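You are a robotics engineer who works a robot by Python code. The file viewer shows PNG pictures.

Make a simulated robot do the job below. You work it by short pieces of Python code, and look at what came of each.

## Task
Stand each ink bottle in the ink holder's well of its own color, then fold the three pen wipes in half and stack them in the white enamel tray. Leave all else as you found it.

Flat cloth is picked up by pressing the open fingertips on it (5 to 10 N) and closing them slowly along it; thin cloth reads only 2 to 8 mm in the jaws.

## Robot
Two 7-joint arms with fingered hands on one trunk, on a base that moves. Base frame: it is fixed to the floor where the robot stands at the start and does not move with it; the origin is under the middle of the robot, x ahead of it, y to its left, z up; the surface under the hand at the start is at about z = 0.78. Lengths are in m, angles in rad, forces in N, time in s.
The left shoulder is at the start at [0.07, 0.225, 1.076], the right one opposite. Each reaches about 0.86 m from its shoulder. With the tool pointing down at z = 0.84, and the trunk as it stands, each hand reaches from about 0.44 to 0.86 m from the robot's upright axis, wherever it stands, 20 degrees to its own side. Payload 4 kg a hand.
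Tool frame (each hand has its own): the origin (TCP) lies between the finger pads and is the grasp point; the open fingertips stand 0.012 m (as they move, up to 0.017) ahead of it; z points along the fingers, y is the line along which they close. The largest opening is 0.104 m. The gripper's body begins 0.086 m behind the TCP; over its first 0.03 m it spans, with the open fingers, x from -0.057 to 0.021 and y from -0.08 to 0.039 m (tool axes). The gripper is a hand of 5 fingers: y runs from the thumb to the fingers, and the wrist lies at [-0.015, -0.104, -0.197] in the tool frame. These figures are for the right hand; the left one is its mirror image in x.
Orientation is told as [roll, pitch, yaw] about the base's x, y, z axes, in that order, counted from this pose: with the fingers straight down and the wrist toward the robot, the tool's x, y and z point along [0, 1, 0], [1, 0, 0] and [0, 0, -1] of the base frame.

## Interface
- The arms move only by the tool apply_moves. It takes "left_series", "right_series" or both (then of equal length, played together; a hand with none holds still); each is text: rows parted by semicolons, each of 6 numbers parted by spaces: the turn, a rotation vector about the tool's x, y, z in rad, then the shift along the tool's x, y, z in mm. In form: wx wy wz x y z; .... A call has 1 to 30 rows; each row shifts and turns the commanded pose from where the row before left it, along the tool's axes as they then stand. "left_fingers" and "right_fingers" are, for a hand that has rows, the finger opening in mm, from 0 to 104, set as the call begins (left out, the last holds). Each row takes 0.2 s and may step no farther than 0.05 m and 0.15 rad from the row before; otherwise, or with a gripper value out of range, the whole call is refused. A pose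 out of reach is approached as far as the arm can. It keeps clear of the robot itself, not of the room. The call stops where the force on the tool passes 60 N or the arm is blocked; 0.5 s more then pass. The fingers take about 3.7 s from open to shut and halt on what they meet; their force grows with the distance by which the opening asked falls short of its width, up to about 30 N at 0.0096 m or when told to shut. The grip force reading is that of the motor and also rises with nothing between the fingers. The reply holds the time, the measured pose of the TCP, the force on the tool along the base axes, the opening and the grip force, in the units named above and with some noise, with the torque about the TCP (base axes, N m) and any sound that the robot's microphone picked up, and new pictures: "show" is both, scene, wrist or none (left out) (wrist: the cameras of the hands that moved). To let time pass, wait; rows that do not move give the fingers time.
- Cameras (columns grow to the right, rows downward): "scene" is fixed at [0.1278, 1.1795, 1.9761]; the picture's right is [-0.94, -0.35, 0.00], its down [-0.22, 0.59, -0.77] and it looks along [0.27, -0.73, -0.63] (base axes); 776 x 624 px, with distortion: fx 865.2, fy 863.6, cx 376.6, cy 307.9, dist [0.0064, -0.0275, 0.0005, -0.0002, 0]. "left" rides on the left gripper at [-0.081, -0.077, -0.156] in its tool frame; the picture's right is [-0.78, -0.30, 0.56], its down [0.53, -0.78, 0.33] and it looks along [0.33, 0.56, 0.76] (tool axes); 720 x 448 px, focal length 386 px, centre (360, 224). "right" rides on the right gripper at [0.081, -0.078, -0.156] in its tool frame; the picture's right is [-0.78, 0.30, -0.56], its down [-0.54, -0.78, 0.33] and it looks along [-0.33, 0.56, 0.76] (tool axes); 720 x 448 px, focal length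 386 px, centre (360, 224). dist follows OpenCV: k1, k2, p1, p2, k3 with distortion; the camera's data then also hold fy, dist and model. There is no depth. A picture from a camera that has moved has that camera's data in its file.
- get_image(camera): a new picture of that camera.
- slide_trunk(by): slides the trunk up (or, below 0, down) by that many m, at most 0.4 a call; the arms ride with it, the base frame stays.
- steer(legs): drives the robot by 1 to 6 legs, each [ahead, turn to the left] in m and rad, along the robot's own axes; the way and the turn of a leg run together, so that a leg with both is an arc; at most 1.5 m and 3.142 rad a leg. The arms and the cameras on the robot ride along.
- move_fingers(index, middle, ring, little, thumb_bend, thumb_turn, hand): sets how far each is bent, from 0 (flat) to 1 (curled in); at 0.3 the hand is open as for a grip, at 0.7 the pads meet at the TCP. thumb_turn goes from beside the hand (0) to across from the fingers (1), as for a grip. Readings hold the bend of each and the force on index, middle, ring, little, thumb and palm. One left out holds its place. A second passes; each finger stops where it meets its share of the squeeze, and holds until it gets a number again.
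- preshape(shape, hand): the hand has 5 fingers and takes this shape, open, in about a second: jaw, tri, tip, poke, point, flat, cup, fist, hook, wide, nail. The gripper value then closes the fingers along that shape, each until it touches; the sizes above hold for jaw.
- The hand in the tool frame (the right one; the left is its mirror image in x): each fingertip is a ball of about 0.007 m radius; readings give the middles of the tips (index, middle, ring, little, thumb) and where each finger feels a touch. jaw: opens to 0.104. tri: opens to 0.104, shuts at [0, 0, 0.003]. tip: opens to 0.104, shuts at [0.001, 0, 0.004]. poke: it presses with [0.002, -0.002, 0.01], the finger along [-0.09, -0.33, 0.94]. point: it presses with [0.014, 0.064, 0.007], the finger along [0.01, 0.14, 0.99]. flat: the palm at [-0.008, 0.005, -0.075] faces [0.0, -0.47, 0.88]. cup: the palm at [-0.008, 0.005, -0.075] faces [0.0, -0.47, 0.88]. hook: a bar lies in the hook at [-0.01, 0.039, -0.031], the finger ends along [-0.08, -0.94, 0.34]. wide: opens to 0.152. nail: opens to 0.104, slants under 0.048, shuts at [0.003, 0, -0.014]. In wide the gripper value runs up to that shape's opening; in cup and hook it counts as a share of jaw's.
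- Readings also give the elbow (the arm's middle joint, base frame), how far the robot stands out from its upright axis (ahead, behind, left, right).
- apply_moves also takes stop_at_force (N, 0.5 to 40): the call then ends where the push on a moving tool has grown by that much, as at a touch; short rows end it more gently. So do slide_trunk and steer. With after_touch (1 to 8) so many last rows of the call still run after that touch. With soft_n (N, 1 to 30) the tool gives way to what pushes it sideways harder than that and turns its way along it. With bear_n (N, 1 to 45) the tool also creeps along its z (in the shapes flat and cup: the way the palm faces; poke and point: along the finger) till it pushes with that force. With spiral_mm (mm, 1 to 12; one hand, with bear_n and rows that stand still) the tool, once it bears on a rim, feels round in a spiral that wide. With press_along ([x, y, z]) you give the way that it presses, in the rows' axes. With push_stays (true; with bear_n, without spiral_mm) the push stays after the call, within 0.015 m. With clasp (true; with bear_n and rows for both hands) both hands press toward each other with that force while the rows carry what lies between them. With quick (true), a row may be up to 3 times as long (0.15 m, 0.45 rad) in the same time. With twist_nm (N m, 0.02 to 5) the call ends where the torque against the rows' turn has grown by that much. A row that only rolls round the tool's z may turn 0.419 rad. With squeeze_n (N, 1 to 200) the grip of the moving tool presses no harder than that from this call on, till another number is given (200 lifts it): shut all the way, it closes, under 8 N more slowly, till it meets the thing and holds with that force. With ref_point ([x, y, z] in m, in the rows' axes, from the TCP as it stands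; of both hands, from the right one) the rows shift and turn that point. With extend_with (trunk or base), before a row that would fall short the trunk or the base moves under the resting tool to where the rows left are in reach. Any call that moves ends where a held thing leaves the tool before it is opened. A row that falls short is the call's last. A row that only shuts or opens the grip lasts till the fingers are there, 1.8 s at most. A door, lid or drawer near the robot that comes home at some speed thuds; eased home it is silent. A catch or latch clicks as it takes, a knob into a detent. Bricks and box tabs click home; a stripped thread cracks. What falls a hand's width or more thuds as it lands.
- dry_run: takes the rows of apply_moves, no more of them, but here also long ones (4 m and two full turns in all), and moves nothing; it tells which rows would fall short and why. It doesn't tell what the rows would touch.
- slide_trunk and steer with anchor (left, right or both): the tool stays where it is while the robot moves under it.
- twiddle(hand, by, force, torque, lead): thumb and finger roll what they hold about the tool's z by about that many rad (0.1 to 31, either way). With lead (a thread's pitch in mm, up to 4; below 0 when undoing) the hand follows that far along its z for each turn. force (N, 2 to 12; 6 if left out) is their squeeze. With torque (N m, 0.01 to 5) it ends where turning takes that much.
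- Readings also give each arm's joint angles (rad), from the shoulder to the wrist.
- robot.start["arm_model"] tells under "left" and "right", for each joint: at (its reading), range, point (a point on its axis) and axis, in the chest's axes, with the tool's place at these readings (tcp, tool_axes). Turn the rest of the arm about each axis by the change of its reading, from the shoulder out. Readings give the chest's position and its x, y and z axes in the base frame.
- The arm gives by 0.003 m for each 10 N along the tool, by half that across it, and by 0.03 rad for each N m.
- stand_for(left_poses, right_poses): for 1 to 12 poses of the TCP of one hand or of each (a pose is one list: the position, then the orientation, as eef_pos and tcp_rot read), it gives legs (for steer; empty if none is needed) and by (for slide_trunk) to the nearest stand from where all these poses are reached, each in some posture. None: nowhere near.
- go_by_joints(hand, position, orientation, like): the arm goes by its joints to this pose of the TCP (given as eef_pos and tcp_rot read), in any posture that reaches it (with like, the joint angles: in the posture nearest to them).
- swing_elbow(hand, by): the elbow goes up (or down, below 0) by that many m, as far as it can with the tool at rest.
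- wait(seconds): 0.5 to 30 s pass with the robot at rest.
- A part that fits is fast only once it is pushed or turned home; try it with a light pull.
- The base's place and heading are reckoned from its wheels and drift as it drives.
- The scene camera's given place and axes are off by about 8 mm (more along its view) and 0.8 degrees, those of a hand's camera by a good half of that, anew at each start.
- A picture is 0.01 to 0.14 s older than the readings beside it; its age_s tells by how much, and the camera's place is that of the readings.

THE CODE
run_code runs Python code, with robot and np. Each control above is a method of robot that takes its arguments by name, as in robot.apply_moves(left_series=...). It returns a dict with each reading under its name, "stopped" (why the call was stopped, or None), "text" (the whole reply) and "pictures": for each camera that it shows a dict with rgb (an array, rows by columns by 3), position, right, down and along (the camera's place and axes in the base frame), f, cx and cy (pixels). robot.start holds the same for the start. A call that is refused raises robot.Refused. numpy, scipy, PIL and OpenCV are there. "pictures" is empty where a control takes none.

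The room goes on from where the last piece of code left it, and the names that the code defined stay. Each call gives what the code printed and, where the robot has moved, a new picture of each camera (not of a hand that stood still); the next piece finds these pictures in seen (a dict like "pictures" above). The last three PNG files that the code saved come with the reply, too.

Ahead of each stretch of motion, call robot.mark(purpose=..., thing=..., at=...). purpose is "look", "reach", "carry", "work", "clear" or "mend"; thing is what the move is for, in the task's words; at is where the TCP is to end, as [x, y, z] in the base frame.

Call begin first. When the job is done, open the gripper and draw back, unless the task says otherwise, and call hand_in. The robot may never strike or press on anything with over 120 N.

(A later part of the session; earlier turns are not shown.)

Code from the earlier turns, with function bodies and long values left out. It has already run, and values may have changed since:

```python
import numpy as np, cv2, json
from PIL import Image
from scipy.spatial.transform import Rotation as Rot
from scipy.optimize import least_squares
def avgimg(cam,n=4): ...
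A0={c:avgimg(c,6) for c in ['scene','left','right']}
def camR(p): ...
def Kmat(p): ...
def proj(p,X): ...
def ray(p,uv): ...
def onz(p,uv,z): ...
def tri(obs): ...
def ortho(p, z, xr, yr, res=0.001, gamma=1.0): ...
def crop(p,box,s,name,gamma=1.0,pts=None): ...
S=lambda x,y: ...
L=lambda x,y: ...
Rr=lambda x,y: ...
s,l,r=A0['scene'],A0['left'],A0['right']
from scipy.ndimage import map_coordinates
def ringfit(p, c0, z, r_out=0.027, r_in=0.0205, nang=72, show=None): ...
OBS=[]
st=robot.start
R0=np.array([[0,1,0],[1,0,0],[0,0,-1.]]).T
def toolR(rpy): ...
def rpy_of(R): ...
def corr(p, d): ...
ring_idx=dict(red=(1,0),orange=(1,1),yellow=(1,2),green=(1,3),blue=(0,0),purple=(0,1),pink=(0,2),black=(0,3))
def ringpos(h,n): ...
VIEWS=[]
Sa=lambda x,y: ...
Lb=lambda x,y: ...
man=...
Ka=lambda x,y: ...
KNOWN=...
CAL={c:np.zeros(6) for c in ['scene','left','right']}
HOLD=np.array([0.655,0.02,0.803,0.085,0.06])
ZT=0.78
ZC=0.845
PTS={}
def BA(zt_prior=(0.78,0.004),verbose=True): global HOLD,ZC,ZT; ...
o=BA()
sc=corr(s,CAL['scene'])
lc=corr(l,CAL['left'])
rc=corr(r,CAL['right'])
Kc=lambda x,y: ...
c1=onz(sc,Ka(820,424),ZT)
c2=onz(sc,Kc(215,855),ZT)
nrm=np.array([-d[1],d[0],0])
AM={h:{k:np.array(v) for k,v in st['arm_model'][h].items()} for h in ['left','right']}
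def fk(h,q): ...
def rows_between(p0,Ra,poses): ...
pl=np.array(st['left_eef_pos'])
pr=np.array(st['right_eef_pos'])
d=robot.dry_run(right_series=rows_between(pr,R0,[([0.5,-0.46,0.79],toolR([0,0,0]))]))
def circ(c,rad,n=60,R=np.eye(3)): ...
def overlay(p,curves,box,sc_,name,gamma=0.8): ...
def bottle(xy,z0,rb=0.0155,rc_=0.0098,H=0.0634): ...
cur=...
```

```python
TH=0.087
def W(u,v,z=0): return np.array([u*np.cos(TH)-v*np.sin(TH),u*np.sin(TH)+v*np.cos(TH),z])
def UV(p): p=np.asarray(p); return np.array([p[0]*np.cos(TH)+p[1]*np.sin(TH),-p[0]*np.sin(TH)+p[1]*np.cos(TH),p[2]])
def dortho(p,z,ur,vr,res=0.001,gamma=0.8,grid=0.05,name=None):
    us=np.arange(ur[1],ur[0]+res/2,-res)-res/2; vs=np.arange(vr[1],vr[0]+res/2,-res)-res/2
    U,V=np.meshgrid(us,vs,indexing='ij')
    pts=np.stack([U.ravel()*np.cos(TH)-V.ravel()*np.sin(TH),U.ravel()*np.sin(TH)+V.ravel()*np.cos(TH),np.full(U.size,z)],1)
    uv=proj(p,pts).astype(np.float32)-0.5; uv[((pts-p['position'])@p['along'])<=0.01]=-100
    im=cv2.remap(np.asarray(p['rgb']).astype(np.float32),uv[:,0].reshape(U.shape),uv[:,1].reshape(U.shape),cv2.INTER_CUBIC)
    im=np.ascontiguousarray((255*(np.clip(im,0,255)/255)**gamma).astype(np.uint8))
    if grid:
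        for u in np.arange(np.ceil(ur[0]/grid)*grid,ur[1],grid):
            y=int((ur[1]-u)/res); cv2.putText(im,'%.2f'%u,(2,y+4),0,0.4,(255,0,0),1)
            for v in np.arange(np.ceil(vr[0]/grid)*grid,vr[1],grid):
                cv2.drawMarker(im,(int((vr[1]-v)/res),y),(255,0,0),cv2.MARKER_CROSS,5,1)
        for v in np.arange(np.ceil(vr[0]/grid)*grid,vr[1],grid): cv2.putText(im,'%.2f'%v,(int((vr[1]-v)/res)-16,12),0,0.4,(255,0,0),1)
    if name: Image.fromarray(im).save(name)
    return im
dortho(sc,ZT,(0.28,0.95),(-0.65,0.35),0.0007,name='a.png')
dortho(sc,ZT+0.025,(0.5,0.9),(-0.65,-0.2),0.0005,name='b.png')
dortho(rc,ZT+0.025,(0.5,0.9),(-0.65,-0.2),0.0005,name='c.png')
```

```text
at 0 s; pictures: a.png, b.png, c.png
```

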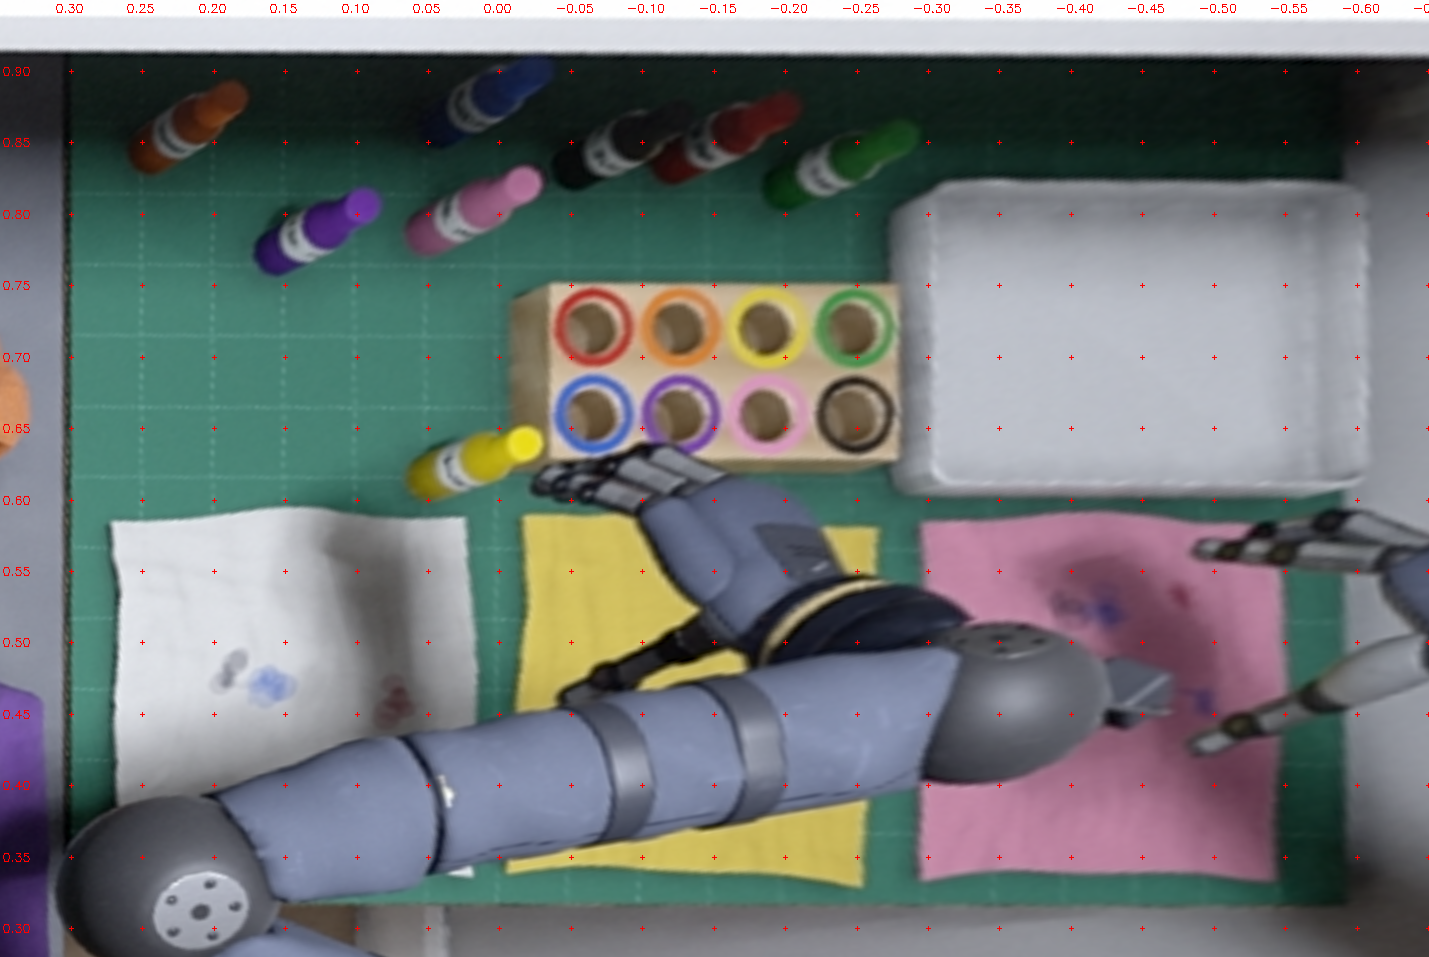

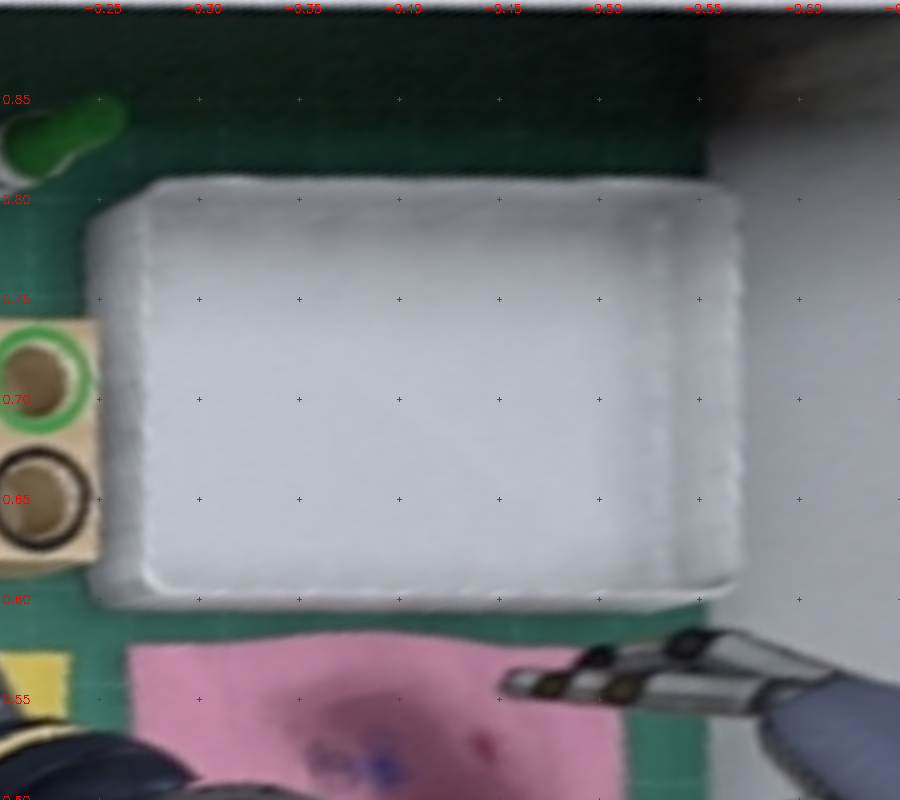

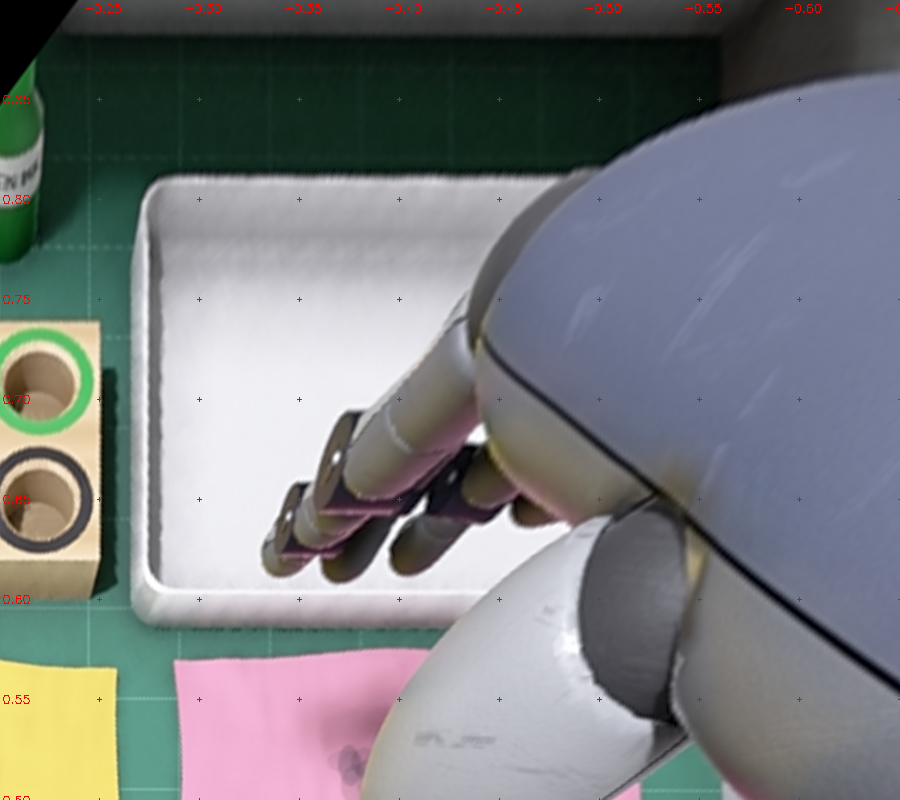

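```python
def Rz(a): return Rot.from_euler('z',a).as_matrix()
def DR(roll=0,pitch=0,yaw=0): return Rz(TH)@toolR([roll,pitch,yaw])   # orientation in desk frame
def ik_sw(h,p,R,phi,q0):
    # chest-frame IK with swivel phi (0=elbow straight down, +90deg = outward)
    sg=1 if h=='left' else -1
    Sh=AM[h]['point'][1]; wt=AM[h]['tool_axes']@(AM[h]['point'][5]-AM[h]['tcp']); Wr=p+R@wt
    d=np.linalg.norm(Wr-Sh); a=0.3306; b=0.3106
    if d>a+b-0.002 or d<0.2: return None
    n=(Wr-Sh)/d; x=(a*a-b*b+d*d)/(2*d); rr=np.sqrt(a*a-x*x)
    dn=np.array([-0.3,0,-1.]); dn-=n*(dn@n); dn/=np.linalg.norm(dn); out=sg*np.cross(n,dn)
    E=Sh+n*x+rr*(np.cos(phi)*dn+np.sin(phi)*out)
    def f(q):
        t,Rt,P,_=fk(h,q); return np.r_[t-p,Rot.from_matrix(Rt@R.T).as_rotvec()*0.3,P[3]-E]
    o=least_squares(f,q0,method='lm')
    if o.cost>1e-5: return None
    q=o.x; mg=np.minimum(q-AM[h]['range'][:,0],AM[h]['range'][:,1]-q)
    return q,mg,E,Wr,d
def to_robot(stand,p,R):
    bx,by,hd,dz=stand; return Rz(-hd)@(np.array(p)-[bx,by,dz]),Rz(-hd)@R
def analyse(stand,h,p,R,tag=''):
    pp,RR=to_robot(stand,p,R); pp=pp-[0,0,1.0758]; out=[]; q0=AM[h]['at']
    for ph in np.radians([90,75,60,45,30,15,0]):
        o=ik_sw(h,pp,RR,ph,q0)
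        if o is None: out.append('%d:-'%np.degrees(ph)); continue
        q0=o[0]; E=UV(Rz(stand[2])@o[2]+[stand[0],stand[1],1.0758+stand[3]]); mg=o[1].copy(); mg[3]=9
        out.append('%d:m%.2f(j%d) v%.2f z%.2f'%(round(np.degrees(ph)),mg.min(),mg.argmin()+1,E[1],E[2])); dd=o[4]
    print(tag,h[0],'d=%.3f'%dd if any('m' in x for x in out) else 'far',' | '.join(out))
RL=DR(-0.12,0,-0.17); RRt=DR(0,0,0)
print('left wrist offset',UV(RL@np.array([0.015,-0.104,-0.197])))
for stand in [(0.15,-0.015,-0.2,0.2),(0.13,-0.01,-0.15,0.15)]:
    print(stand)
    for tag,u,vc,z in [('white',0.463,0.145,0.795),('white up',0.463,0.145,0.95),('yellow',0.463,-0.136,0.795),('pink',0.463,-0.42,0.795),('pink up',0.5,-0.42,0.95),('tray',0.765,-0.42,0.805)]:
        analyse(stand,'left',W(u,vc+0.098,z),RL,tag); analyse(stand,'right',W(u,vc-0.097,z),RRt,tag)
```

```text
left wrist offset [-0.096   0.0555  0.1938]
(0.15, -0.015, -0.2, 0.2)
white l d=0.327 90:m-0.46(j3) v0.47 z1.18 | 75:m-0.37(j3) v0.43 z1.14 | 60:m-0.27(j3) v0.38 z1.11 | 45:m-0.32(j2) v0.33 z1.07 | 30:m-0.52(j2) v0.26 z1.04 | 15:m-0.71(j2) v0.20 z1.02 | 0:m-0.88(j2) v0.13 z1.00
white r d=0.460 90:m0.23(j2) v-0.26 z1.07 | 75:m0.31(j2) v-0.28 z1.03 | 60:m0.35(j2) v-0.28 z0.99 | 45:m0.36(j2) v-0.26 z0.97 | 30:m0.34(j2) v-0.24 z0.95 | 15:m0.29(j2) v-0.21 z0.95 | 0:m0.21(j2) v-0.17 z0.96
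white up l d=0.205 90:m0.21(j2) v0.47 z1.27 | 75:m0.04(j2) v0.43 z1.21 | 60:m-0.14(j2) v0.39 z1.15 | 45:m-0.32(j2) v0.33 z1.09 | 30:m-0.48(j2) v0.28 z1.04 | 15:m-0.64(j2) v0.21 z1.00 | 0:m-0.77(j2) v0.16 z0.97
white up r d=0.384 90:m0.17(j6) v-0.26 z1.14 | 75:m0.08(j6) v-0.26 z1.08 | 60:m0.04(j6) v-0.25 z1.03 | 45:m0.04(j6) v-0.23 z0.99 | 30:m0.10(j6) v-0.21 z0.97 | 15:m0.13(j2) v-0.17 z0.96 | 0:m0.05(j2) v-0.13 z0.97
yellow l d=0.336 90:m0.47(j6) v0.27 z1.08 | 75:m0.50(j6) v0.31 z1.04 | 60:m0.56(j6) v0.32 z1.01 | 45:m0.63(j6) v0.33 z0.99 | 30:m0.72(j6) v0.31 z0.98 | 15:m0.71(j2) v0.28 z0.97 | 0:m0.53(j2) v0.24 z0.98
yellow r d=0.352 90:m0.76(j3) v-0.52 z1.10 | 75:m0.87(j6) v-0.51 z1.06 | 60:m0.87(j6) v-0.48 z1.02 | 45:m0.89(j6) v-0.43 z0.99 | 30:m0.83(j2) v-0.37 z0.97 | 15:m0.63(j2) v-0.31 z0.96 | 0:m0.43(j2) v-0.24 z0.96
pink l d=0.528 90:m0.15(j2) v0.00 z1.08 | 75:m0.19(j2) v0.02 z1.05 | 60:m0.21(j2) v0.04 z1.02 | 45:m0.19(j2) v0.04 z0.99 | 30:m0.15(j2) v0.04 z0.98 | 15:m0.08(j2) v0.04 z0.97 | 0:m-0.00(j2) v0.02 z0.98
pink r d=0.442 90:m1.33(j2) v-0.57 z1.16 | 75:m1.05(j1) v-0.54 z1.11 | 60:m0.95(j1) v-0.50 z1.07 | 45:m0.94(j1) v-0.46 z1.02 | 30:m0.91(j2) v-0.41 z0.99 | 15:m0.72(j2) v-0.36 z0.96 | 0:m0.54(j2) v-0.32 z0.95
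pink up l d=0.471 90:m0.23(j2) v0.01 z1.16 | 75:m0.23(j2) v0.02 z1.10 | 60:m0.19(j6) v0.02 z1.06 | 45:m0.16(j2) v0.02 z1.03 | 30:m0.08(j2) v0.01 z1.01 | 15:m-0.02(j2) v-0.00 z1.00 | 0:m-0.13(j2) v-0.02 z1.00
pink up r d=0.385 90:m1.12(j2) v-0.59 z1.24 | 75:m1.15(j6) v-0.57 z1.18 | 60:m0.95(j6) v-0.55 z1.12 | 45:m0.77(j6) v-0.51 z1.06 | 30:m0.59(j6) v-0.47 z1.02 | 15:m0.44(j6) v-0.42 z0.98 | 0:m0.30(j6) v-0.37 z0.97
tray l far 90:- | 75:- | 59:- | 45:- | 29:- | 14:- | 0:-
tray r d=0.637 90:m0.75(j2) v-0.43 z1.14 | 75:m0.74(j2) v-0.43 z1.13 | 60:m0.72(j2) v-0.43 z1.12 | 45:m0.69(j2) v-0.42 z1.11 | 30:m0.66(j2) v-0.41 z1.11 | 15:m0.62(j2) v-0.41 z1.10 | 0:m0.57(j2) v-0.40 z1.10
(0.13, -0.01, -0.15, 0.15)
white l d=0.289 90:m-0.35(j3) v0.49 z1.15 | 75:m-0.31(j3) v0.46 z1.10 | 60:m-0.25(j3) v0.42 z1.06 | 45:m-0.19(j2) v0.36 z1.02 | 30:m-0.40(j2) v0.30 z0.98 | 15:m-0.60(j2) v0.23 z0.96 | 0:m-0.78(j2) v0.16 z0.94
white r d=0.430 90:m0.29(j2) v-0.27 z1.04 | 75:m0.34(j6) v-0.28 z1.00 | 60:m0.33(j6) v-0.27 z0.96 | 45:m0.35(j6) v-0.26 z0.92 | 30:m0.34(j2) v-0.23 z0.91 | 15:m0.27(j2) v-0.20 z0.90 | 0:m0.17(j2) v-0.16 z0.91
white up l far 90:- | 75:- | 59:- | 45:- | 29:- | 14:- | 0:-
white up r d=0.369 90:m0.11(j6) v-0.26 z1.11 | 75:m-0.00(j6) v-0.26 z1.05 | 60:m-0.07(j6) v-0.24 z1.00 | 45:m-0.08(j6) v-0.21 z0.96 | 30:m-0.03(j6) v-0.18 z0.94 | 15:m0.05(j2) v-0.14 z0.93 | 0:m-0.05(j2) v-0.10 z0.94
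yellow l d=0.311 90:m0.43(j6) v0.29 z1.05 | 75:m0.43(j6) v0.31 z1.01 | 60:m0.46(j6) v0.33 z0.97 | 45:m0.50(j6) v0.32 z0.94 | 30:m0.57(j6) v0.30 z0.92 | 15:m0.65(j6) v0.27 z0.91 | 0:m0.47(j2) v0.22 z0.92
yellow r d=0.318 90:m0.80(j6) v-0.53 z1.08 | 75:m0.78(j6) v-0.51 z1.03 | 60:m0.76(j6) v-0.48 z0.99 | 45:m0.74(j6) v-0.44 z0.95 | 30:m0.73(j6) v-0.38 z0.92 | 15:m0.63(j2) v-0.31 z0.91 | 0:m0.41(j2) v-0.23 z0.91
pink l d=0.520 90:m0.13(j2) v0.01 z1.06 | 75:m0.16(j2) v0.03 z1.02 | 60:m0.16(j2) v0.04 z0.98 | 45:m0.14(j2) v0.04 z0.96 | 30:m0.09(j2) v0.04 z0.94 | 15:m0.02(j2) v0.03 z0.93 | 0:m-0.07(j2) v0.01 z0.94
pink r d=0.420 90:m1.18(j1) v-0.57 z1.14 | 75:m0.93(j1) v-0.55 z1.09 | 60:m0.89(j1) v-0.51 z1.04 | 45:m0.92(j1) v-0.47 z0.99 | 30:m0.85(j6) v-0.42 z0.95 | 15:m0.71(j6) v-0.37 z0.92 | 0:m0.58(j6) v-0.33 z0.90
pink up l d=0.480 90:m0.18(j2) v0.02 z1.13 | 75:m0.17(j2) v0.02 z1.08 | 60:m0.13(j2) v0.02 z1.04 | 45:m0.07(j2) v0.01 z1.00 | 30:m-0.02(j2) v-0.00 z0.98 | 15:m-0.12(j2) v-0.02 z0.97 | 0:m-0.24(j2) v-0.04 z0.98
pink up r d=0.382 90:m0.53(j3) v-0.58 z1.22 | 75:m1.09(j6) v-0.58 z1.16 | 60:m0.88(j6) v-0.55 z1.09 | 45:m0.68(j6) v-0.52 z1.04 | 30:m0.50(j6) v-0.49 z0.99 | 15:m0.33(j6) v-0.44 z0.95 | 0:m0.19(j6) v-0.40 z0.93
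tray l far 90:- | 75:- | 59:- | 45:- | 29:- | 14:- | 0:-
tray r d=0.627 90:m0.90(j2) v-0.46 z1.11 | 75:m0.89(j2) v-0.45 z1.10 | 60:m0.86(j2) v-0.45 z1.08 | 45:m0.82(j2) v-0.44 z1.07 | 30:m0.76(j2) v-0.42 z1.06 | 15:m0.69(j2) v-0.41 z1.05 | 0:m0.62(j2) v-0.39 z1.05
at 0 s; pictures: none, as the robot has not moved
```

```python
def dry(stand,seqL,seqR):
    a=[to_robot(stand,*x) for x in seqL]; b=[to_robot(stand,*x) for x in seqR]
    d=robot.dry_run(left_series=rows_between(pl,R0,a),right_series=rows_between(pr,R0,b))
    return ' // '.join(x[:150] for x in d['text'].split('\n') if 'fingertips' not in x)
def pick(vc): return [(W(0.463,vc+0.098,z),RL) for z in (0.88,0.795)]+[(W(0.48,vc+0.098,0.94),RL)],[(W(0.463,vc-0.097,z),RRt) for z in (0.88,0.795)]+[(W(0.48,vc-0.097,0.94),RRt)]
def lay(pt=0): 
    a=DR(-0.12,-pt,-0.17); b=DR(0,-pt,0)
    return [(W(0.62,-0.322,0.92),RL),(W(0.76,-0.322,0.805),a)],[(W(0.62,-0.517,0.92),RRt),(W(0.76,-0.517,0.805),b)]
for stand in [(0.10,0,0,0.1),(0.10,0,0,0.2),(0.05,0,0,0.1),(0.1,0,0.2,0.15)]:
    print('white',stand,dry(stand,*pick(0.145)))
for stand in [(0.10,0,-0.25,0.0),(0.10,0,-0.25,0.08),(0.14,-0.005,-0.25,0.08),(0.14,-0.005,-0.25,0.16),(0.17,-0.01,-0.2,0.16),(0.17,-0.01,-0.2,0.22)]:
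    print(stand); print('  yellow',dry(stand,*pick(-0.136))); print('  pink',dry(stand,*pick(-0.42))); print('  lay0',dry(stand,*lay(0))); print('  lay12',dry(stand,*lay(0.2)))
```

```text
white (0.1, 0, 0, 0.1) left hand would fall short: row 1, 2, 3 (row 1: joint 4 at its end (1 is at the shoulder); short by 0.135 m and 0.07 rad; the last pose is in reach wi
white (0.1, 0, 0, 0.2) every row is in reach
white (0.05, 0, 0, 0.1) every row is in reach
white (0.1, 0, 0.2, 0.15) every row is in reach
(0.1, 0, -0.25, 0.0)
  yellow left hand would fall short: row 1, 2, 3 (row 1: joint 4 at its end (1 is at the shoulder); short by 0.082 m and 0.07 rad; the last pose is in reach wi
  pink every row is in reach
  lay0 every row is in reach
  lay12 every row is in reach
(0.1, 0, -0.25, 0.08)
  yellow left hand would fall short: row 1, 2, 3 (row 1: joint 4 at its end (1 is at the shoulder); short by 0.12 m and 0.105 rad; the last pose is in reach wi
  pink every row is in reach
  lay0 right hand would fall short: row 2 (row 2: the arm is stretched; short by 0.012 m and 0.0 rad; the last pose is in reach with the trunk moved by -0.05
  lay12 every row is in reach
(0.14, -0.005, -0.25, 0.08)
  yellow left hand would fall short: row 1, 2, 3 (row 1: joint 4 at its end (1 is at the shoulder); short by 0.172 m and 0.122 rad; the last pose is in reach w
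  pink every row is in reach
  lay0 every row is in reach
  lay12 every row is in reach
(0.14, -0.005, -0.25, 0.16)
  yellow left hand would fall short: row 1, 2, 3 (row 1: joint 4 at its end (1 is at the shoulder); short by 0.219 m and 0.14 rad; the last pose is in reach wi
  pink every row is in reach
  lay0 every row is in reach
  lay12 every row is in reach
(0.17, -0.01, -0.2, 0.16)
  yellow left hand would fall short: row 1, 2, 3 (row 1: joint 4 at its end (1 is at the shoulder); short by 0.246 m and 0.122 rad; the last pose is in reach w // right hand would fall short: row 3 (row 3: joint 4 at its end (1 is at the shoulder); short by 0.025 m and 0.0 rad; the last pose is in reach with the
  pink every row is in reach
  lay0 every row is in reach
  lay12 every row is in reach
(0.17, -0.01, -0.2, 0.22)
  yellow left hand would fall short: row 1, 2, 3 (row 1: joint 4 at its end (1 is at the shoulder); short by 0.284 m and 0.105 rad; another posture of the arm 
  pink left hand would fall short: row 2 (row 2: the arm would meet the robot's body; short by 0.011 m and 0.0 rad; another posture of the arm reaches the la
  lay0 left hand would fall short: row 2 (row 2: the arm would meet the robot's body; short by 0.013 m and 0.0 rad; the last pose is in reach with the trunk 
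  lay12 every row is in reach
at 0 s; pictures: scene
```

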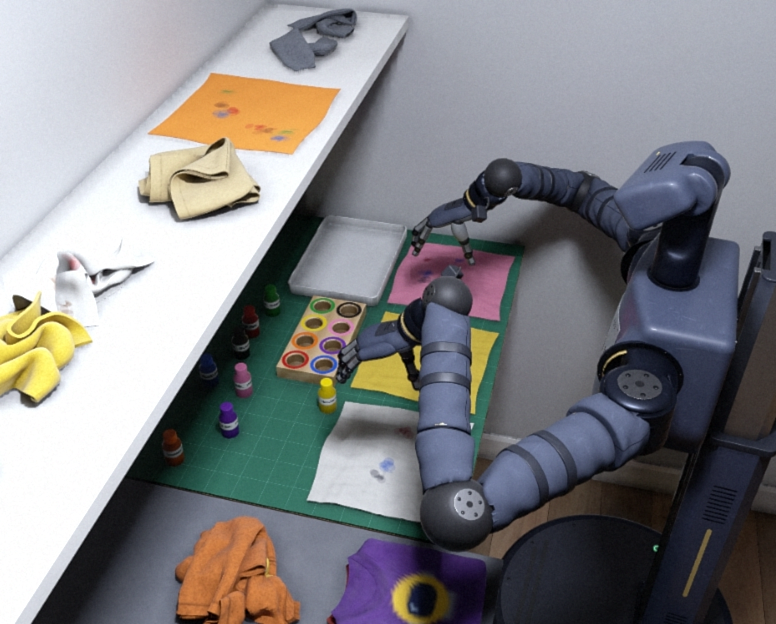

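```python
STATE=dict(st); LOG=[]
def upd(d,quiet=False):
    STATE.update({k:v for k,v in d.items() if k not in('pictures',)})
    LOG.append({k:v for k,v in d.items() if k!='pictures'})
    return d
def pose(h): return np.array(STATE[h+'_eef_pos'],float),toolR(STATE[h+'_tcp_rot'])
def brief(d,hands=('left','right')):
    print('t',d.get('clock'),'stopped',d.get('stopped'), 'base',STATE['robot x, y, heading'],'chest',STATE['chest position'])
    for h in hands:
        if h+'_eef_pos' in d: print(h,'pos',d[h+'_eef_pos'],'uv',UV(d[h+'_eef_pos'])[:2],'rot',d[h+'_tcp_rot'],'F',d[h+'_contact_force'],'w',d[h+'_width'],'ff',d.get(h+'_finger forces'),'elbow(uv)',UV(d[h+'_elbow']),'q',d[h+'_joint angles'])
    known=('left_','right_','clock','trunk travel','robot x','stands out','chest','at ')
    for ln in d['text'].split('\n'):
        if not ln.startswith(known): print('  >>',ln)
def dense(p0,Ra,wps,blend=0.03):
    X=[np.r_[p0,0,0,0]]+[np.r_[p,Rot.from_matrix(R@Ra.T).as_rotvec()*0.33] for p,R in wps]
    X=np.array(X); out=[X[0]]
    for i in range(1,len(X)-1):
        a,b,c=X[i-1:i+2]; la,lb=np.linalg.norm(b-a),np.linalg.norm(c-b)
        if la<1e-6 or lb<1e-6: out.append(b); continue
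        s0=b+(a-b)/la*min(blend,la*(0.5 if i>1 else 0.7)); s1=b+(c-b)/lb*min(blend,lb*(0.5 if i<len(X)-2 else 0.7))
        for t in np.linspace(0,1,12): out.append((1-t)**2*s0+2*t*(1-t)*b+t*t*s1)
    out.append(X[-1]); out=np.array(out); sl=np.r_[0,np.cumsum(np.linalg.norm(np.diff(out,axis=0),axis=1))]
    return out,sl
def profile(Ln,vmax,acc,dec):
    for n in range(1,31):
        v=np.minimum(vmax,np.minimum(acc*(np.arange(n)+0.8),dec*(np.arange(n)[::-1]+0.6)))
        if v.sum()>=Ln: break
    return np.cumsum(v)/v.sum()
def plan(left=None,right=None,vmax=0.04,acc=0.014,dec=0.009,blend=0.03,start=None):
    D={}
    for h,w in (('left',left),('right',right)):
        if w is not None:
            p0,Ra=pose(h) if start is None else start[h]; D[h]=(p0,Ra)+dense(p0,Ra,w,blend)
    fr=profile(max(v[3][-1] for v in D.values()),vmax,acc,dec); kw={}
    for h,(p0,Ra,X,sl) in D.items():
        Y=np.stack([np.interp(fr*sl[-1],sl,X[:,k]) for k in range(6)],1)
        kw[h+'_series']=rows_between(p0,Ra,[(y[:3],Rot.from_rotvec(y[3:]/0.33).as_matrix()@Ra) for y in Y])
    return kw
def move(left=None,right=None,vmax=0.04,acc=0.014,dec=0.009,blend=0.03,hold=0,check=True,**opt):
    kw=plan(left,right,vmax,acc,dec,blend)
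    if check:
        t=robot.dry_run(**kw)['text']
        if 'fall short' in t: raise RuntimeError(t)
    for k in kw: kw[k]+=';0 0 0 0 0 0'*hold
    d=upd(robot.apply_moves(**kw,**opt)); brief(d,[h for h,w in (('left',left),('right',right)) if w is not None]); return d
robot.mark(purpose='reach',thing='green ink bottle',at=[0.835,-0.131,0.842])
d=upd(robot.preshape(shape='tri',hand='right')); print(d['right_fingertips'],d['right_bend'],d['right_width'])
RG=toolR([0,0,0.15])
d=move(right=[([0.70,-0.135,0.925],RG)],right_fingers=50)
print(d['right_fingertips'],d['right_bend'])
A1=avgimg('right',4); S1=avgimg('scene',4)
```

```text
[[0.0092, 0.0581, 0.0027], [-0.0085, 0.059, 0.0047], [-0.0258, -0.0078, -0.0526], [-0.036, -0.0074, -0.0566], [0.0008, -0.0587, 0.0023]] [0.31, 0.3, 0.93, 0.92, 0.3, 0.97] 0.1022
t 3.3 stopped None base [0.0028, -0.0042, 0.001] chest [0.0002, -0.0, 1.0758]
right pos [0.7003, -0.135, 0.925] uv [ 0.6859 -0.1953] rot [0.002, 0.0, 0.152] F [0.5, -0.2, -0.8] w 0.0495 ff [0.0, 0.0, 0.0, 0.0, 0.1, 0.0] elbow(uv) [ 0.3401 -0.371   1.003 ] q [1.295, 0.405, -0.923, 1.297, 0.817, -1.431, 0.517]
  >> right joints allow a turn about the tool's z of: [1.571, -1.222]
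[[0.0086, 0.0322, 0.0039], [-0.0089, 0.032, 0.0044], [-0.0245, -0.0068, -0.0551], [-0.0376, -0.0086, -0.0621], [-0.0003, -0.0327, 0.003]] [0.51, 0.51, 0.95, 0.96, 0.51, 1.0]
at 3 s; pictures: scene, right
```

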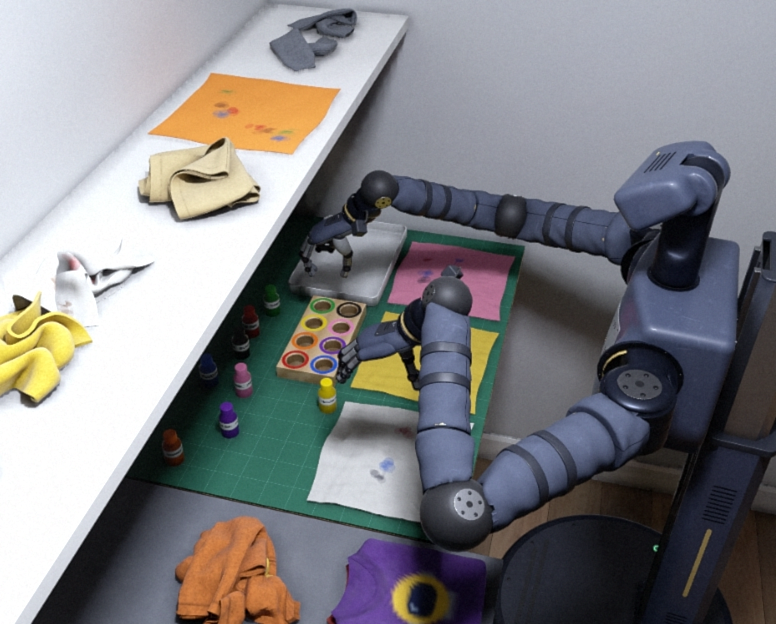

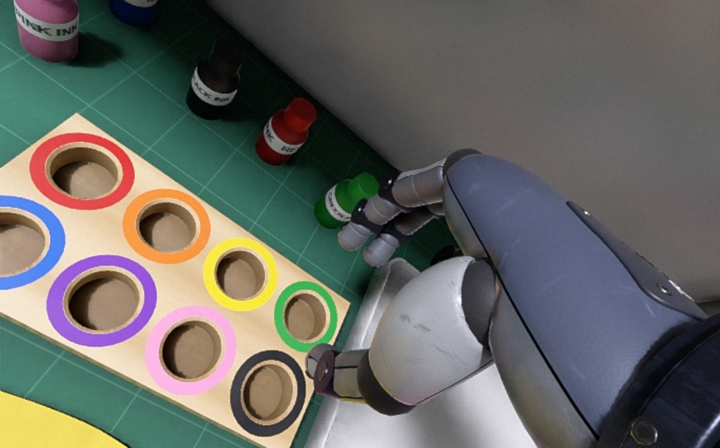

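```python
EP=[np.zeros(3)]   # told -> world, per drive: dx,dy,dth about (0.1,0)
PIV=np.array([0.1,0,0])
def t2w(p,R=None,e=None):
    e=EP[-1] if e is None else e; q=Rz(e[2])@(np.asarray(p)-PIV)+PIV+[e[0],e[1],0]
    return q if R is None else (q,Rz(e[2])@R)
def w2t(p,R=None):
    e=EP[-1]; q=Rz(-e[2])@(np.asarray(p)-PIV-[e[0],e[1],0])+PIV
    return q if R is None else (q,Rz(-e[2])@R)
def wcam(c,p,cal=None,eps=None):
    cal=CAL if cal is None else cal; eps=EP if eps is None else eps
    q=corr(p,cal[c])
    if c!='scene':
        e=eps[p.get('ep',0)]; q['position']=t2w(q['position'],e=e)
        for k in('right','down','along'): q[k]=Rz(e[2])@q[k]
    return q
def snap(c,n=3):
    p=avgimg(c,n); p['ep']=len(EP)-1
    if c!='scene': p['tool']=pose(c); p['tips']=np.array(STATE[c+'_fingertips'])
    return p
def add_rings(c,p,names,verbose=True,sg=0.5):
    q=wcam(c,p)
    for n in names:
        X=ringpos(HOLD,n); f=ringfit(q,X,X[2],0.0272,0.0204)
        if f is None: print(n,'none'); continue
        ok=f[3]>=70 and f[4]<0.0003 and abs(f[1]-0.0272)<0.001
        if verbose: print(n,'off mm',np.round((f[0]-X)[:2]*1000,1),'r',round(f[1],4),round(f[2],4),f[3],round(f[4]*1000,2),ok)
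        if ok: VIEWS.append((c,p,'ring_'+n,proj(q,f[0])[0],sg))
def BA(zt_prior=(0.78,0.004),verbose=True):
    global HOLD,ZT,ZC
    names=sorted({v[2] for v in VIEWS if not v[2].startswith('ring_')})
    for n in names:
        if n not in PTS:
            v=[v for v in VIEWS if v[2]==n][0]; PTS[n]=onz(wcam(v[0],v[1]),v[3],ZC if n.startswith('cap') else ZT)
    pics=[]; 
    for v in VIEWS:
        if v[0]!='scene' and not any(v[1] is x for x in pics): pics.append(v[1])
    ne=len(EP)-1; b=25+2*len(names); b2=b+3*ne
    x0=np.concatenate([CAL['scene'],CAL['left'],CAL['right'],HOLD,[ZT,ZC]]+[PTS[n][:2] for n in names]+EP[1:]+[p.get('jit',np.zeros(6)) for p in pics])
    pid={id(p):i for i,p in enumerate(pics)}
    groups={}
    for v in VIEWS: groups.setdefault(id(v[1]),[v[0],v[1],[]])[2].append((v[2],v[3],v[4]))
    for v in KNOWN: groups.setdefault(id(v[1]),[v[0],v[1],[]])[2].append((np.array(v[2]),v[3],v[4]))
    def un(x):
        cal=dict(scene=x[:6],left=x[6:12],right=x[12:18]); h=x[18:23]
        P={n:np.array([x[25+2*i],x[26+2*i],x[24] if n.startswith('cap') else x[23]+0.0015]) for i,n in enumerate(names)}
        return cal,h,P,[np.zeros(3)]+[x[b+3*i:b+3*i+3] for i in range(ne)]
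    def f(x):
        cal,h,P,eps=un(x); res=[]
        for k,(c,p,ob) in groups.items():
            q=wcam(c,p,cal,eps)
            if k in pid: q=corr(q,x[b2+6*pid[k]:b2+6*pid[k]+6])
            X=[(ringpos(h,n[5:]) if n.startswith('ring_') else P[n]) if isinstance(n,str) else n for n,_,_ in ob]
            res+=list(((proj(q,X)-np.array([o[1] for o in ob]))/np.array([o[2] for o in ob])[:,None]).ravel())
        for c,p,X,uv,sg in TIPS: res+=list((proj(corr(p,cal[c]),X)[0]-uv)/sg)
        res+=list(cal['scene'][:3]/0.012)+list(cal['scene'][3:]/0.01)
        for c in ['left','right']: res+=list(cal[c][:3]/0.006)+list(cal[c][3:]/0.004)
        for i in range(ne): res+=list((eps[i+1]-eps[i])/[0.01,0.01,0.02])
        for i in range(len(pics)): res+=list(x[b2+6*i:b2+6*i+6]/np.array([0.0015]*3+[0.0005]*3))
        res+=[(x[23]-zt_prior[0])/zt_prior[1]]
        return np.array(res)
    o=least_squares(f,x0,loss='soft_l1',x_scale=0.01,max_nfev=25)
    cal,HOLD,P,eps=un(o.x); CAL.update(cal); PTS.update(P); ZT,ZC=o.x[23:25]; EP[:]=eps
    for i,p in enumerate(pics): p['jit']=o.x[b2+6*i:b2+6*i+6]
    sd=np.sqrt(np.diag(np.linalg.inv(o.jac.T@o.jac)))
    print('hold',HOLD,sd[18:23],'ZT %.4f ZC %.4f'%(ZT,ZC),sd[23:25],'rms %.2f max %.1f'%(np.sqrt(np.mean(o.fun**2)),np.abs(o.fun).max()),'EP',EP[-1])
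    if verbose:
        print('cal',CAL)
        for i,n in enumerate(names): 
            if n.startswith('cap'): print(n,PTS[n],sd[25+2*i:27+2*i])
    return o
TIPS=[]
A1['ep']=0; A1['tool']=pose('right'); A1['tips']=np.array(STATE['right_fingertips'])
add_rings('right',A1,['red','orange','yellow','green','purple','pink','black','blue'])
o=BA()
def bottle(xy,z0,rb=0.0165,rc_=0.011,H=0.066):
    x,y=xy[:2]; return [circ([x,y,z0+0.001],rb),circ([x,y,z0+H],rc_,40)]
def tipcurves(q,p):
    P,R=p['tool']; out=[]
    for t in p['tips'][[0,1,4]]:
        c=t2w(P+R@t,e=EP[p['ep']]); v=c-q['position']; v/=np.linalg.norm(v); a=np.cross(v,[0,0,1]); a/=np.linalg.norm(a)
        out.append(circ(c,0.007,30,np.stack([a,np.cross(v,a),v],1)))
    return out
q=wcam('right',A1)
overlay(q,sum([bottle(PTS['cap_'+n],ZC-0.066) for n in ['red','green','black']],[])+tipcurves(q,A1),(170,20,450,400),3.5,'a.png',0.6)
```

```text
red off mm [1.6 0. ] r 0.0274 0.0205 144 0.08 True
orange off mm [ 1.3 -0.1] r 0.0274 0.0181 144 0.2 True
yellow off mm [ 1.3 -0.2] r 0.0273 0.0178 144 0.18 True
green off mm [ 1.7 -0.5] r 0.0273 0.0206 139 0.06 True
purple off mm [ 1.2 -0.2] r 0.0274 0.018 144 0.15 True
pink off mm [ 1.1 -0.3] r 0.0276 0.018 144 0.22 True
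black off mm [ 1.5 -0.6] r 0.0273 0.0207 144 0.05 True
blue off mm [ 1.4 -0.1] r 0.0273 0.0204 75 0.03 True
hold [0.6528 0.016  0.8073 0.0829 0.0597] [0.0019 0.0026 0.0026 0.0028 0.0002] ZT 0.7829 ZC 0.8466 [0.0026 0.0027] rms 0.36 max 1.4 EP [0. 0. 0.]
cal {'scene': array([-0.0088, -0.0078, -0.0083,  0.0038, -0.0011, -0.0048]), 'left': array([-0.0061,  0.0016, -0.0014,  0.003 , -0.001 , -0.0023]), 'right': array([-0.0057, -0.0033,  0.0005,  0.0013,  0.0008, -0.001 ])}
cap_black [0.8354 0.0199 0.8466] [0.0029 0.0034]
cap_blue [0.8591 0.112  0.8466] [0.0028 0.0027]
cap_green [ 0.8361 -0.1314  0.8466] [0.0029 0.0038]
cap_orange [0.8225 0.313  0.8466] [0.0029 0.0027]
cap_pink [0.7832 0.1152 0.8466] [0.0024 0.0026]
cap_purple [0.7597 0.2202 0.8466] [0.0024 0.0025]
cap_red [ 0.8473 -0.0525  0.8466] [0.0029 0.0036]
cap_yellow [0.6114 0.1003 0.8466] [0.0018 0.0025]
at 3 s; pictures: a.png
```

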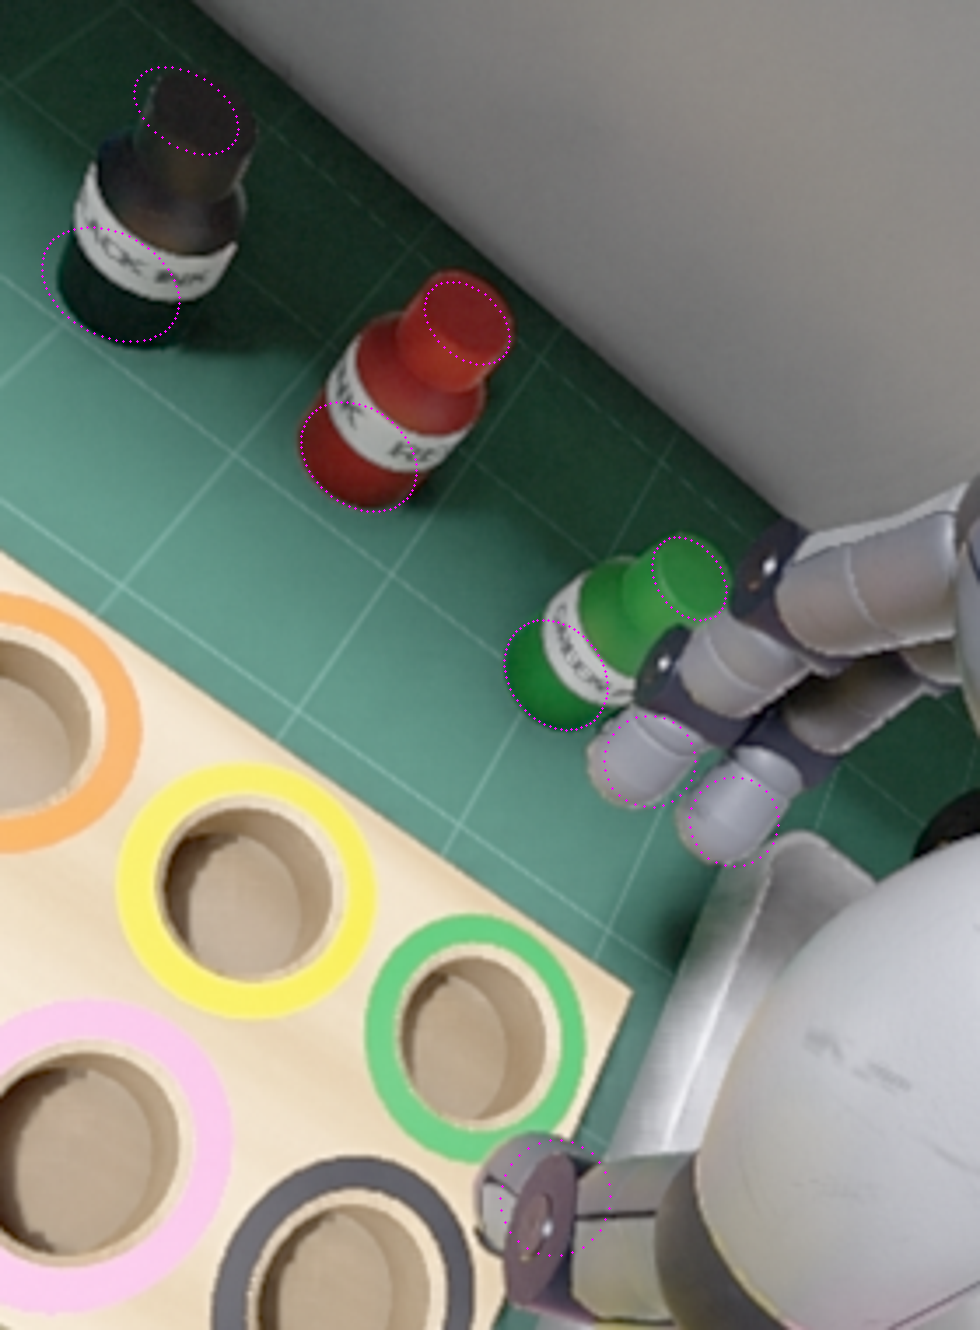

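```python
def ringfit(p,c0,z,r_out=0.0273,r_in=0.0205,nang=72,show=None):
    img=np.asarray(p['rgb']).astype(float); c=np.array(c0[:2],float); ro=r_out; ri=r_in
    for it in range(5):
        th=np.linspace(0,2*np.pi,nang,endpoint=False); w=0.003 if it<2 else 0.0015
        E=[]
        for k,rr0 in enumerate([r_out] if it<3 else [ro,r_in]):
            rs=np.arange(rr0-w,rr0+w,0.0001)
            X=c[0]+np.outer(np.cos(th),rs); Y=c[1]+np.outer(np.sin(th),rs)
            uv=proj(p,np.stack([X.ravel(),Y.ravel(),np.full(X.size,z)],1))-0.5
            v=np.stack([map_coordinates(img[...,ch],[uv[:,1],uv[:,0]],order=1,cval=np.nan) for ch in range(3)],1).reshape(nang,len(rs),3)
            for i in range(nang):
                if np.isnan(v[i]).any(): continue
                a,b=v[i,:4].mean(0),v[i,-4:].mean(0); d=b-a
                if np.linalg.norm(d)<25: continue
                t=(v[i]-a)@d/(d@d); e=rs[0]+(1-np.clip(t,0,1)).sum()*0.0001
                E.append((k,c[0]+e*np.cos(th[i]),c[1]+e*np.sin(th[i])))
        E=np.array(E)
        if len(E)<20: return None
        f=lambda q:np.r_[np.hypot(E[:,1]-q[0],E[:,2]-q[1])-np.where(E[:,0]==0,q[2],q[3]),q[2]-r_out,q[3]-r_in]
        o=least_squares(f,[c[0],c[1],ro,ri],loss='cauchy',f_scale=0.0003); c=o.x[:2]; ro,ri=o.x[2:]
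    return np.array([c[0],c[1],z]),ro,ri,len(E),np.median(np.abs(o.fun))
VIEWS[:]=[v for v in VIEWS if v[1] is not A1]
add_rings('right',A1,['red','orange','yellow','green','purple','pink','black','blue'],False)
C=lambda x,y:np.array([170+x/3.5,20+y/3.5])
for n,uv in dict(black=(203,115),red=(466,317),green=(692,577)).items(): VIEWS.append(('right',A1,'cap_'+n,C(*uv),0.8))
P_,R_=A1['tool']
for i,uv in ((0,(643,755)),(1,(735,812)),(4,(537,1195))): TIPS.append(('right',A1,P_+R_@A1['tips'][i],C(*uv),2.0))
robot.mark(purpose='reach',thing='green ink bottle',at=[0.80,-0.135,0.925])
d=upd(robot.steer(legs=[[0.10,0.0]])); brief(d); EP.append(EP[-1].copy())
A2=snap('right',4); L2=snap('left',4)
add_rings('right',A2,['red','orange','yellow','green','purple'])
add_rings('left',L2,['red','orange','blue','purple','pink','yellow'])
```

```text
t 4.8 stopped None base [0.1006, 0.0006, 0.001] chest [0.102, 0.0003, 1.0758]
left pos [0.5636, 0.2099, 1.0054] uv [0.5797 0.1601] rot [0.0, 0.002, 0.002] F [-0.5, -0.1, -1.4] w 0.1037 ff [0.0, 0.0, 0.0, 0.0, 0.0, 0.1] elbow(uv) [0.4036 0.4617 1.083 ] q [1.559, 1.005, -1.073, 2.243, 1.258, -1.716, 1.129]
right pos [0.8017, -0.1342, 0.9239] uv [ 0.787  -0.2034] rot [0.002, 0.0, 0.152] F [0.5, -0.3, -0.3] w 0.0495 ff [0.1, 0.0, 0.0, 0.0, 0.0, 0.0] elbow(uv) [ 0.4407 -0.3797  1.003 ] q [1.293, 0.407, -0.923, 1.3, 0.817, -1.431, 0.518]
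red none
orange off mm [1.1 0.4] r 0.0275 0.0205 98 0.05 True
yellow off mm [1.3 0.3] r 0.0275 0.0203 118 0.09 True
green off mm [1.2 0.2] r 0.0274 0.0206 69 0.05 False
purple none
red off mm [0.6 0.6] r 0.0273 0.0205 144 0.07 True
orange off mm [0.8 0.5] r 0.0274 0.0204 144 0.07 True
blue off mm [0.7 0.5] r 0.0273 0.0205 144 0.07 True
purple off mm [0.9 0.5] r 0.0273 0.0204 86 0.05 True
pink none
yellow off mm [1.  0.2] r 0.0277 0.0204 52 0.1 False
at 5 s; pictures: scene, right, left
```

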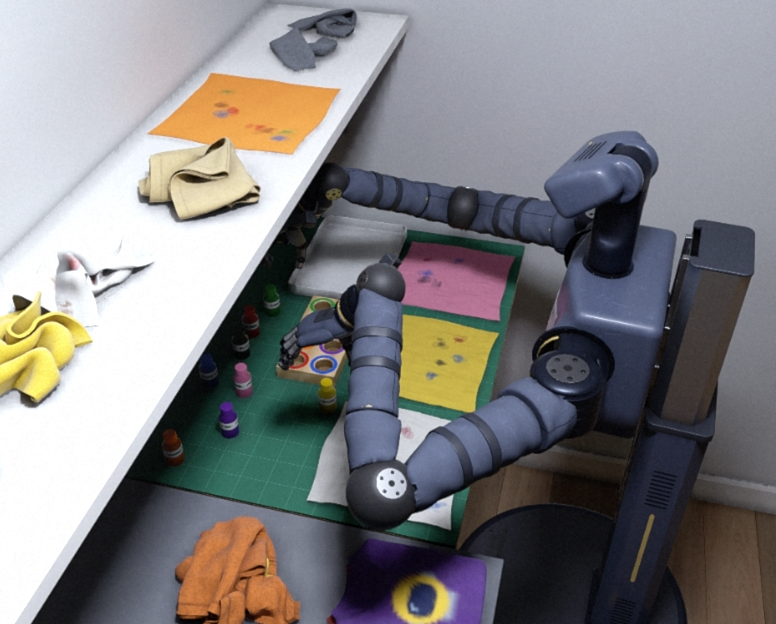

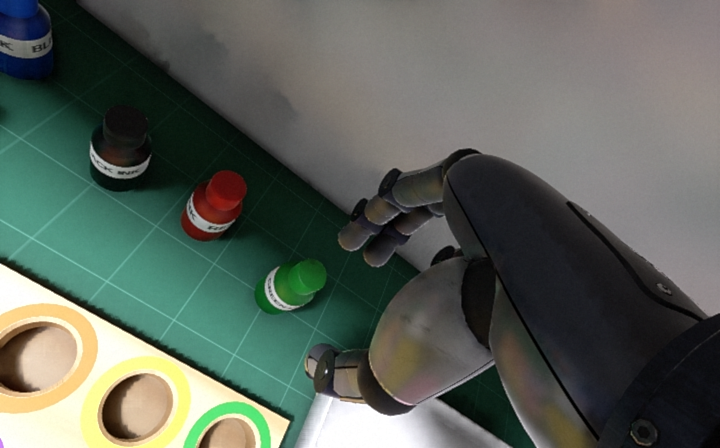

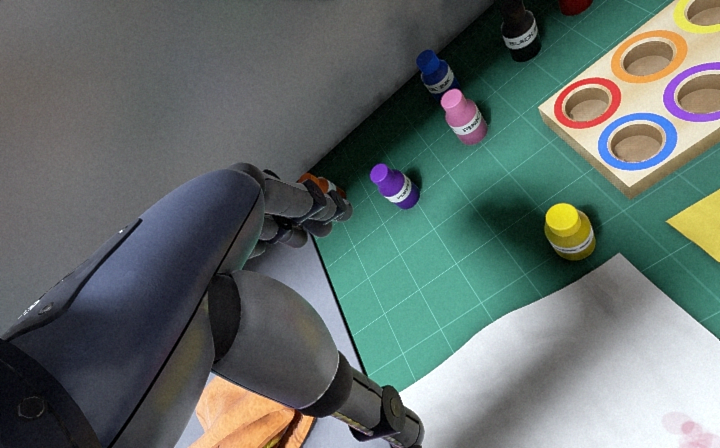

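```python
o=BA(verbose=False)
q=wcam('right',A2)
overlay(q,sum([bottle(PTS['cap_'+n],ZC-0.066) for n in ['red','green','black','blue']],[])+tipcurves(q,A2),(0,0,400,400),3.5,'a.png',0.55)
q=wcam('left',L2)
overlay(q,sum([bottle(PTS['cap_'+n],ZC-0.066) for n in ['pink','purple','black','blue','yellow']],[])+tipcurves(q,L2),(280,0,640,280),4,'b.png',0.6)
```

```text
hold [0.654  0.0141 0.8056 0.0828 0.0599] [0.0013 0.0012 0.0019 0.0027 0.0002] ZT 0.7813 ZC 0.8451 [0.002 0.002] rms 0.36 max 1.4 EP [-0.0007  0.0005 -0.0016]
at 5 s; pictures: a.png, b.png
```

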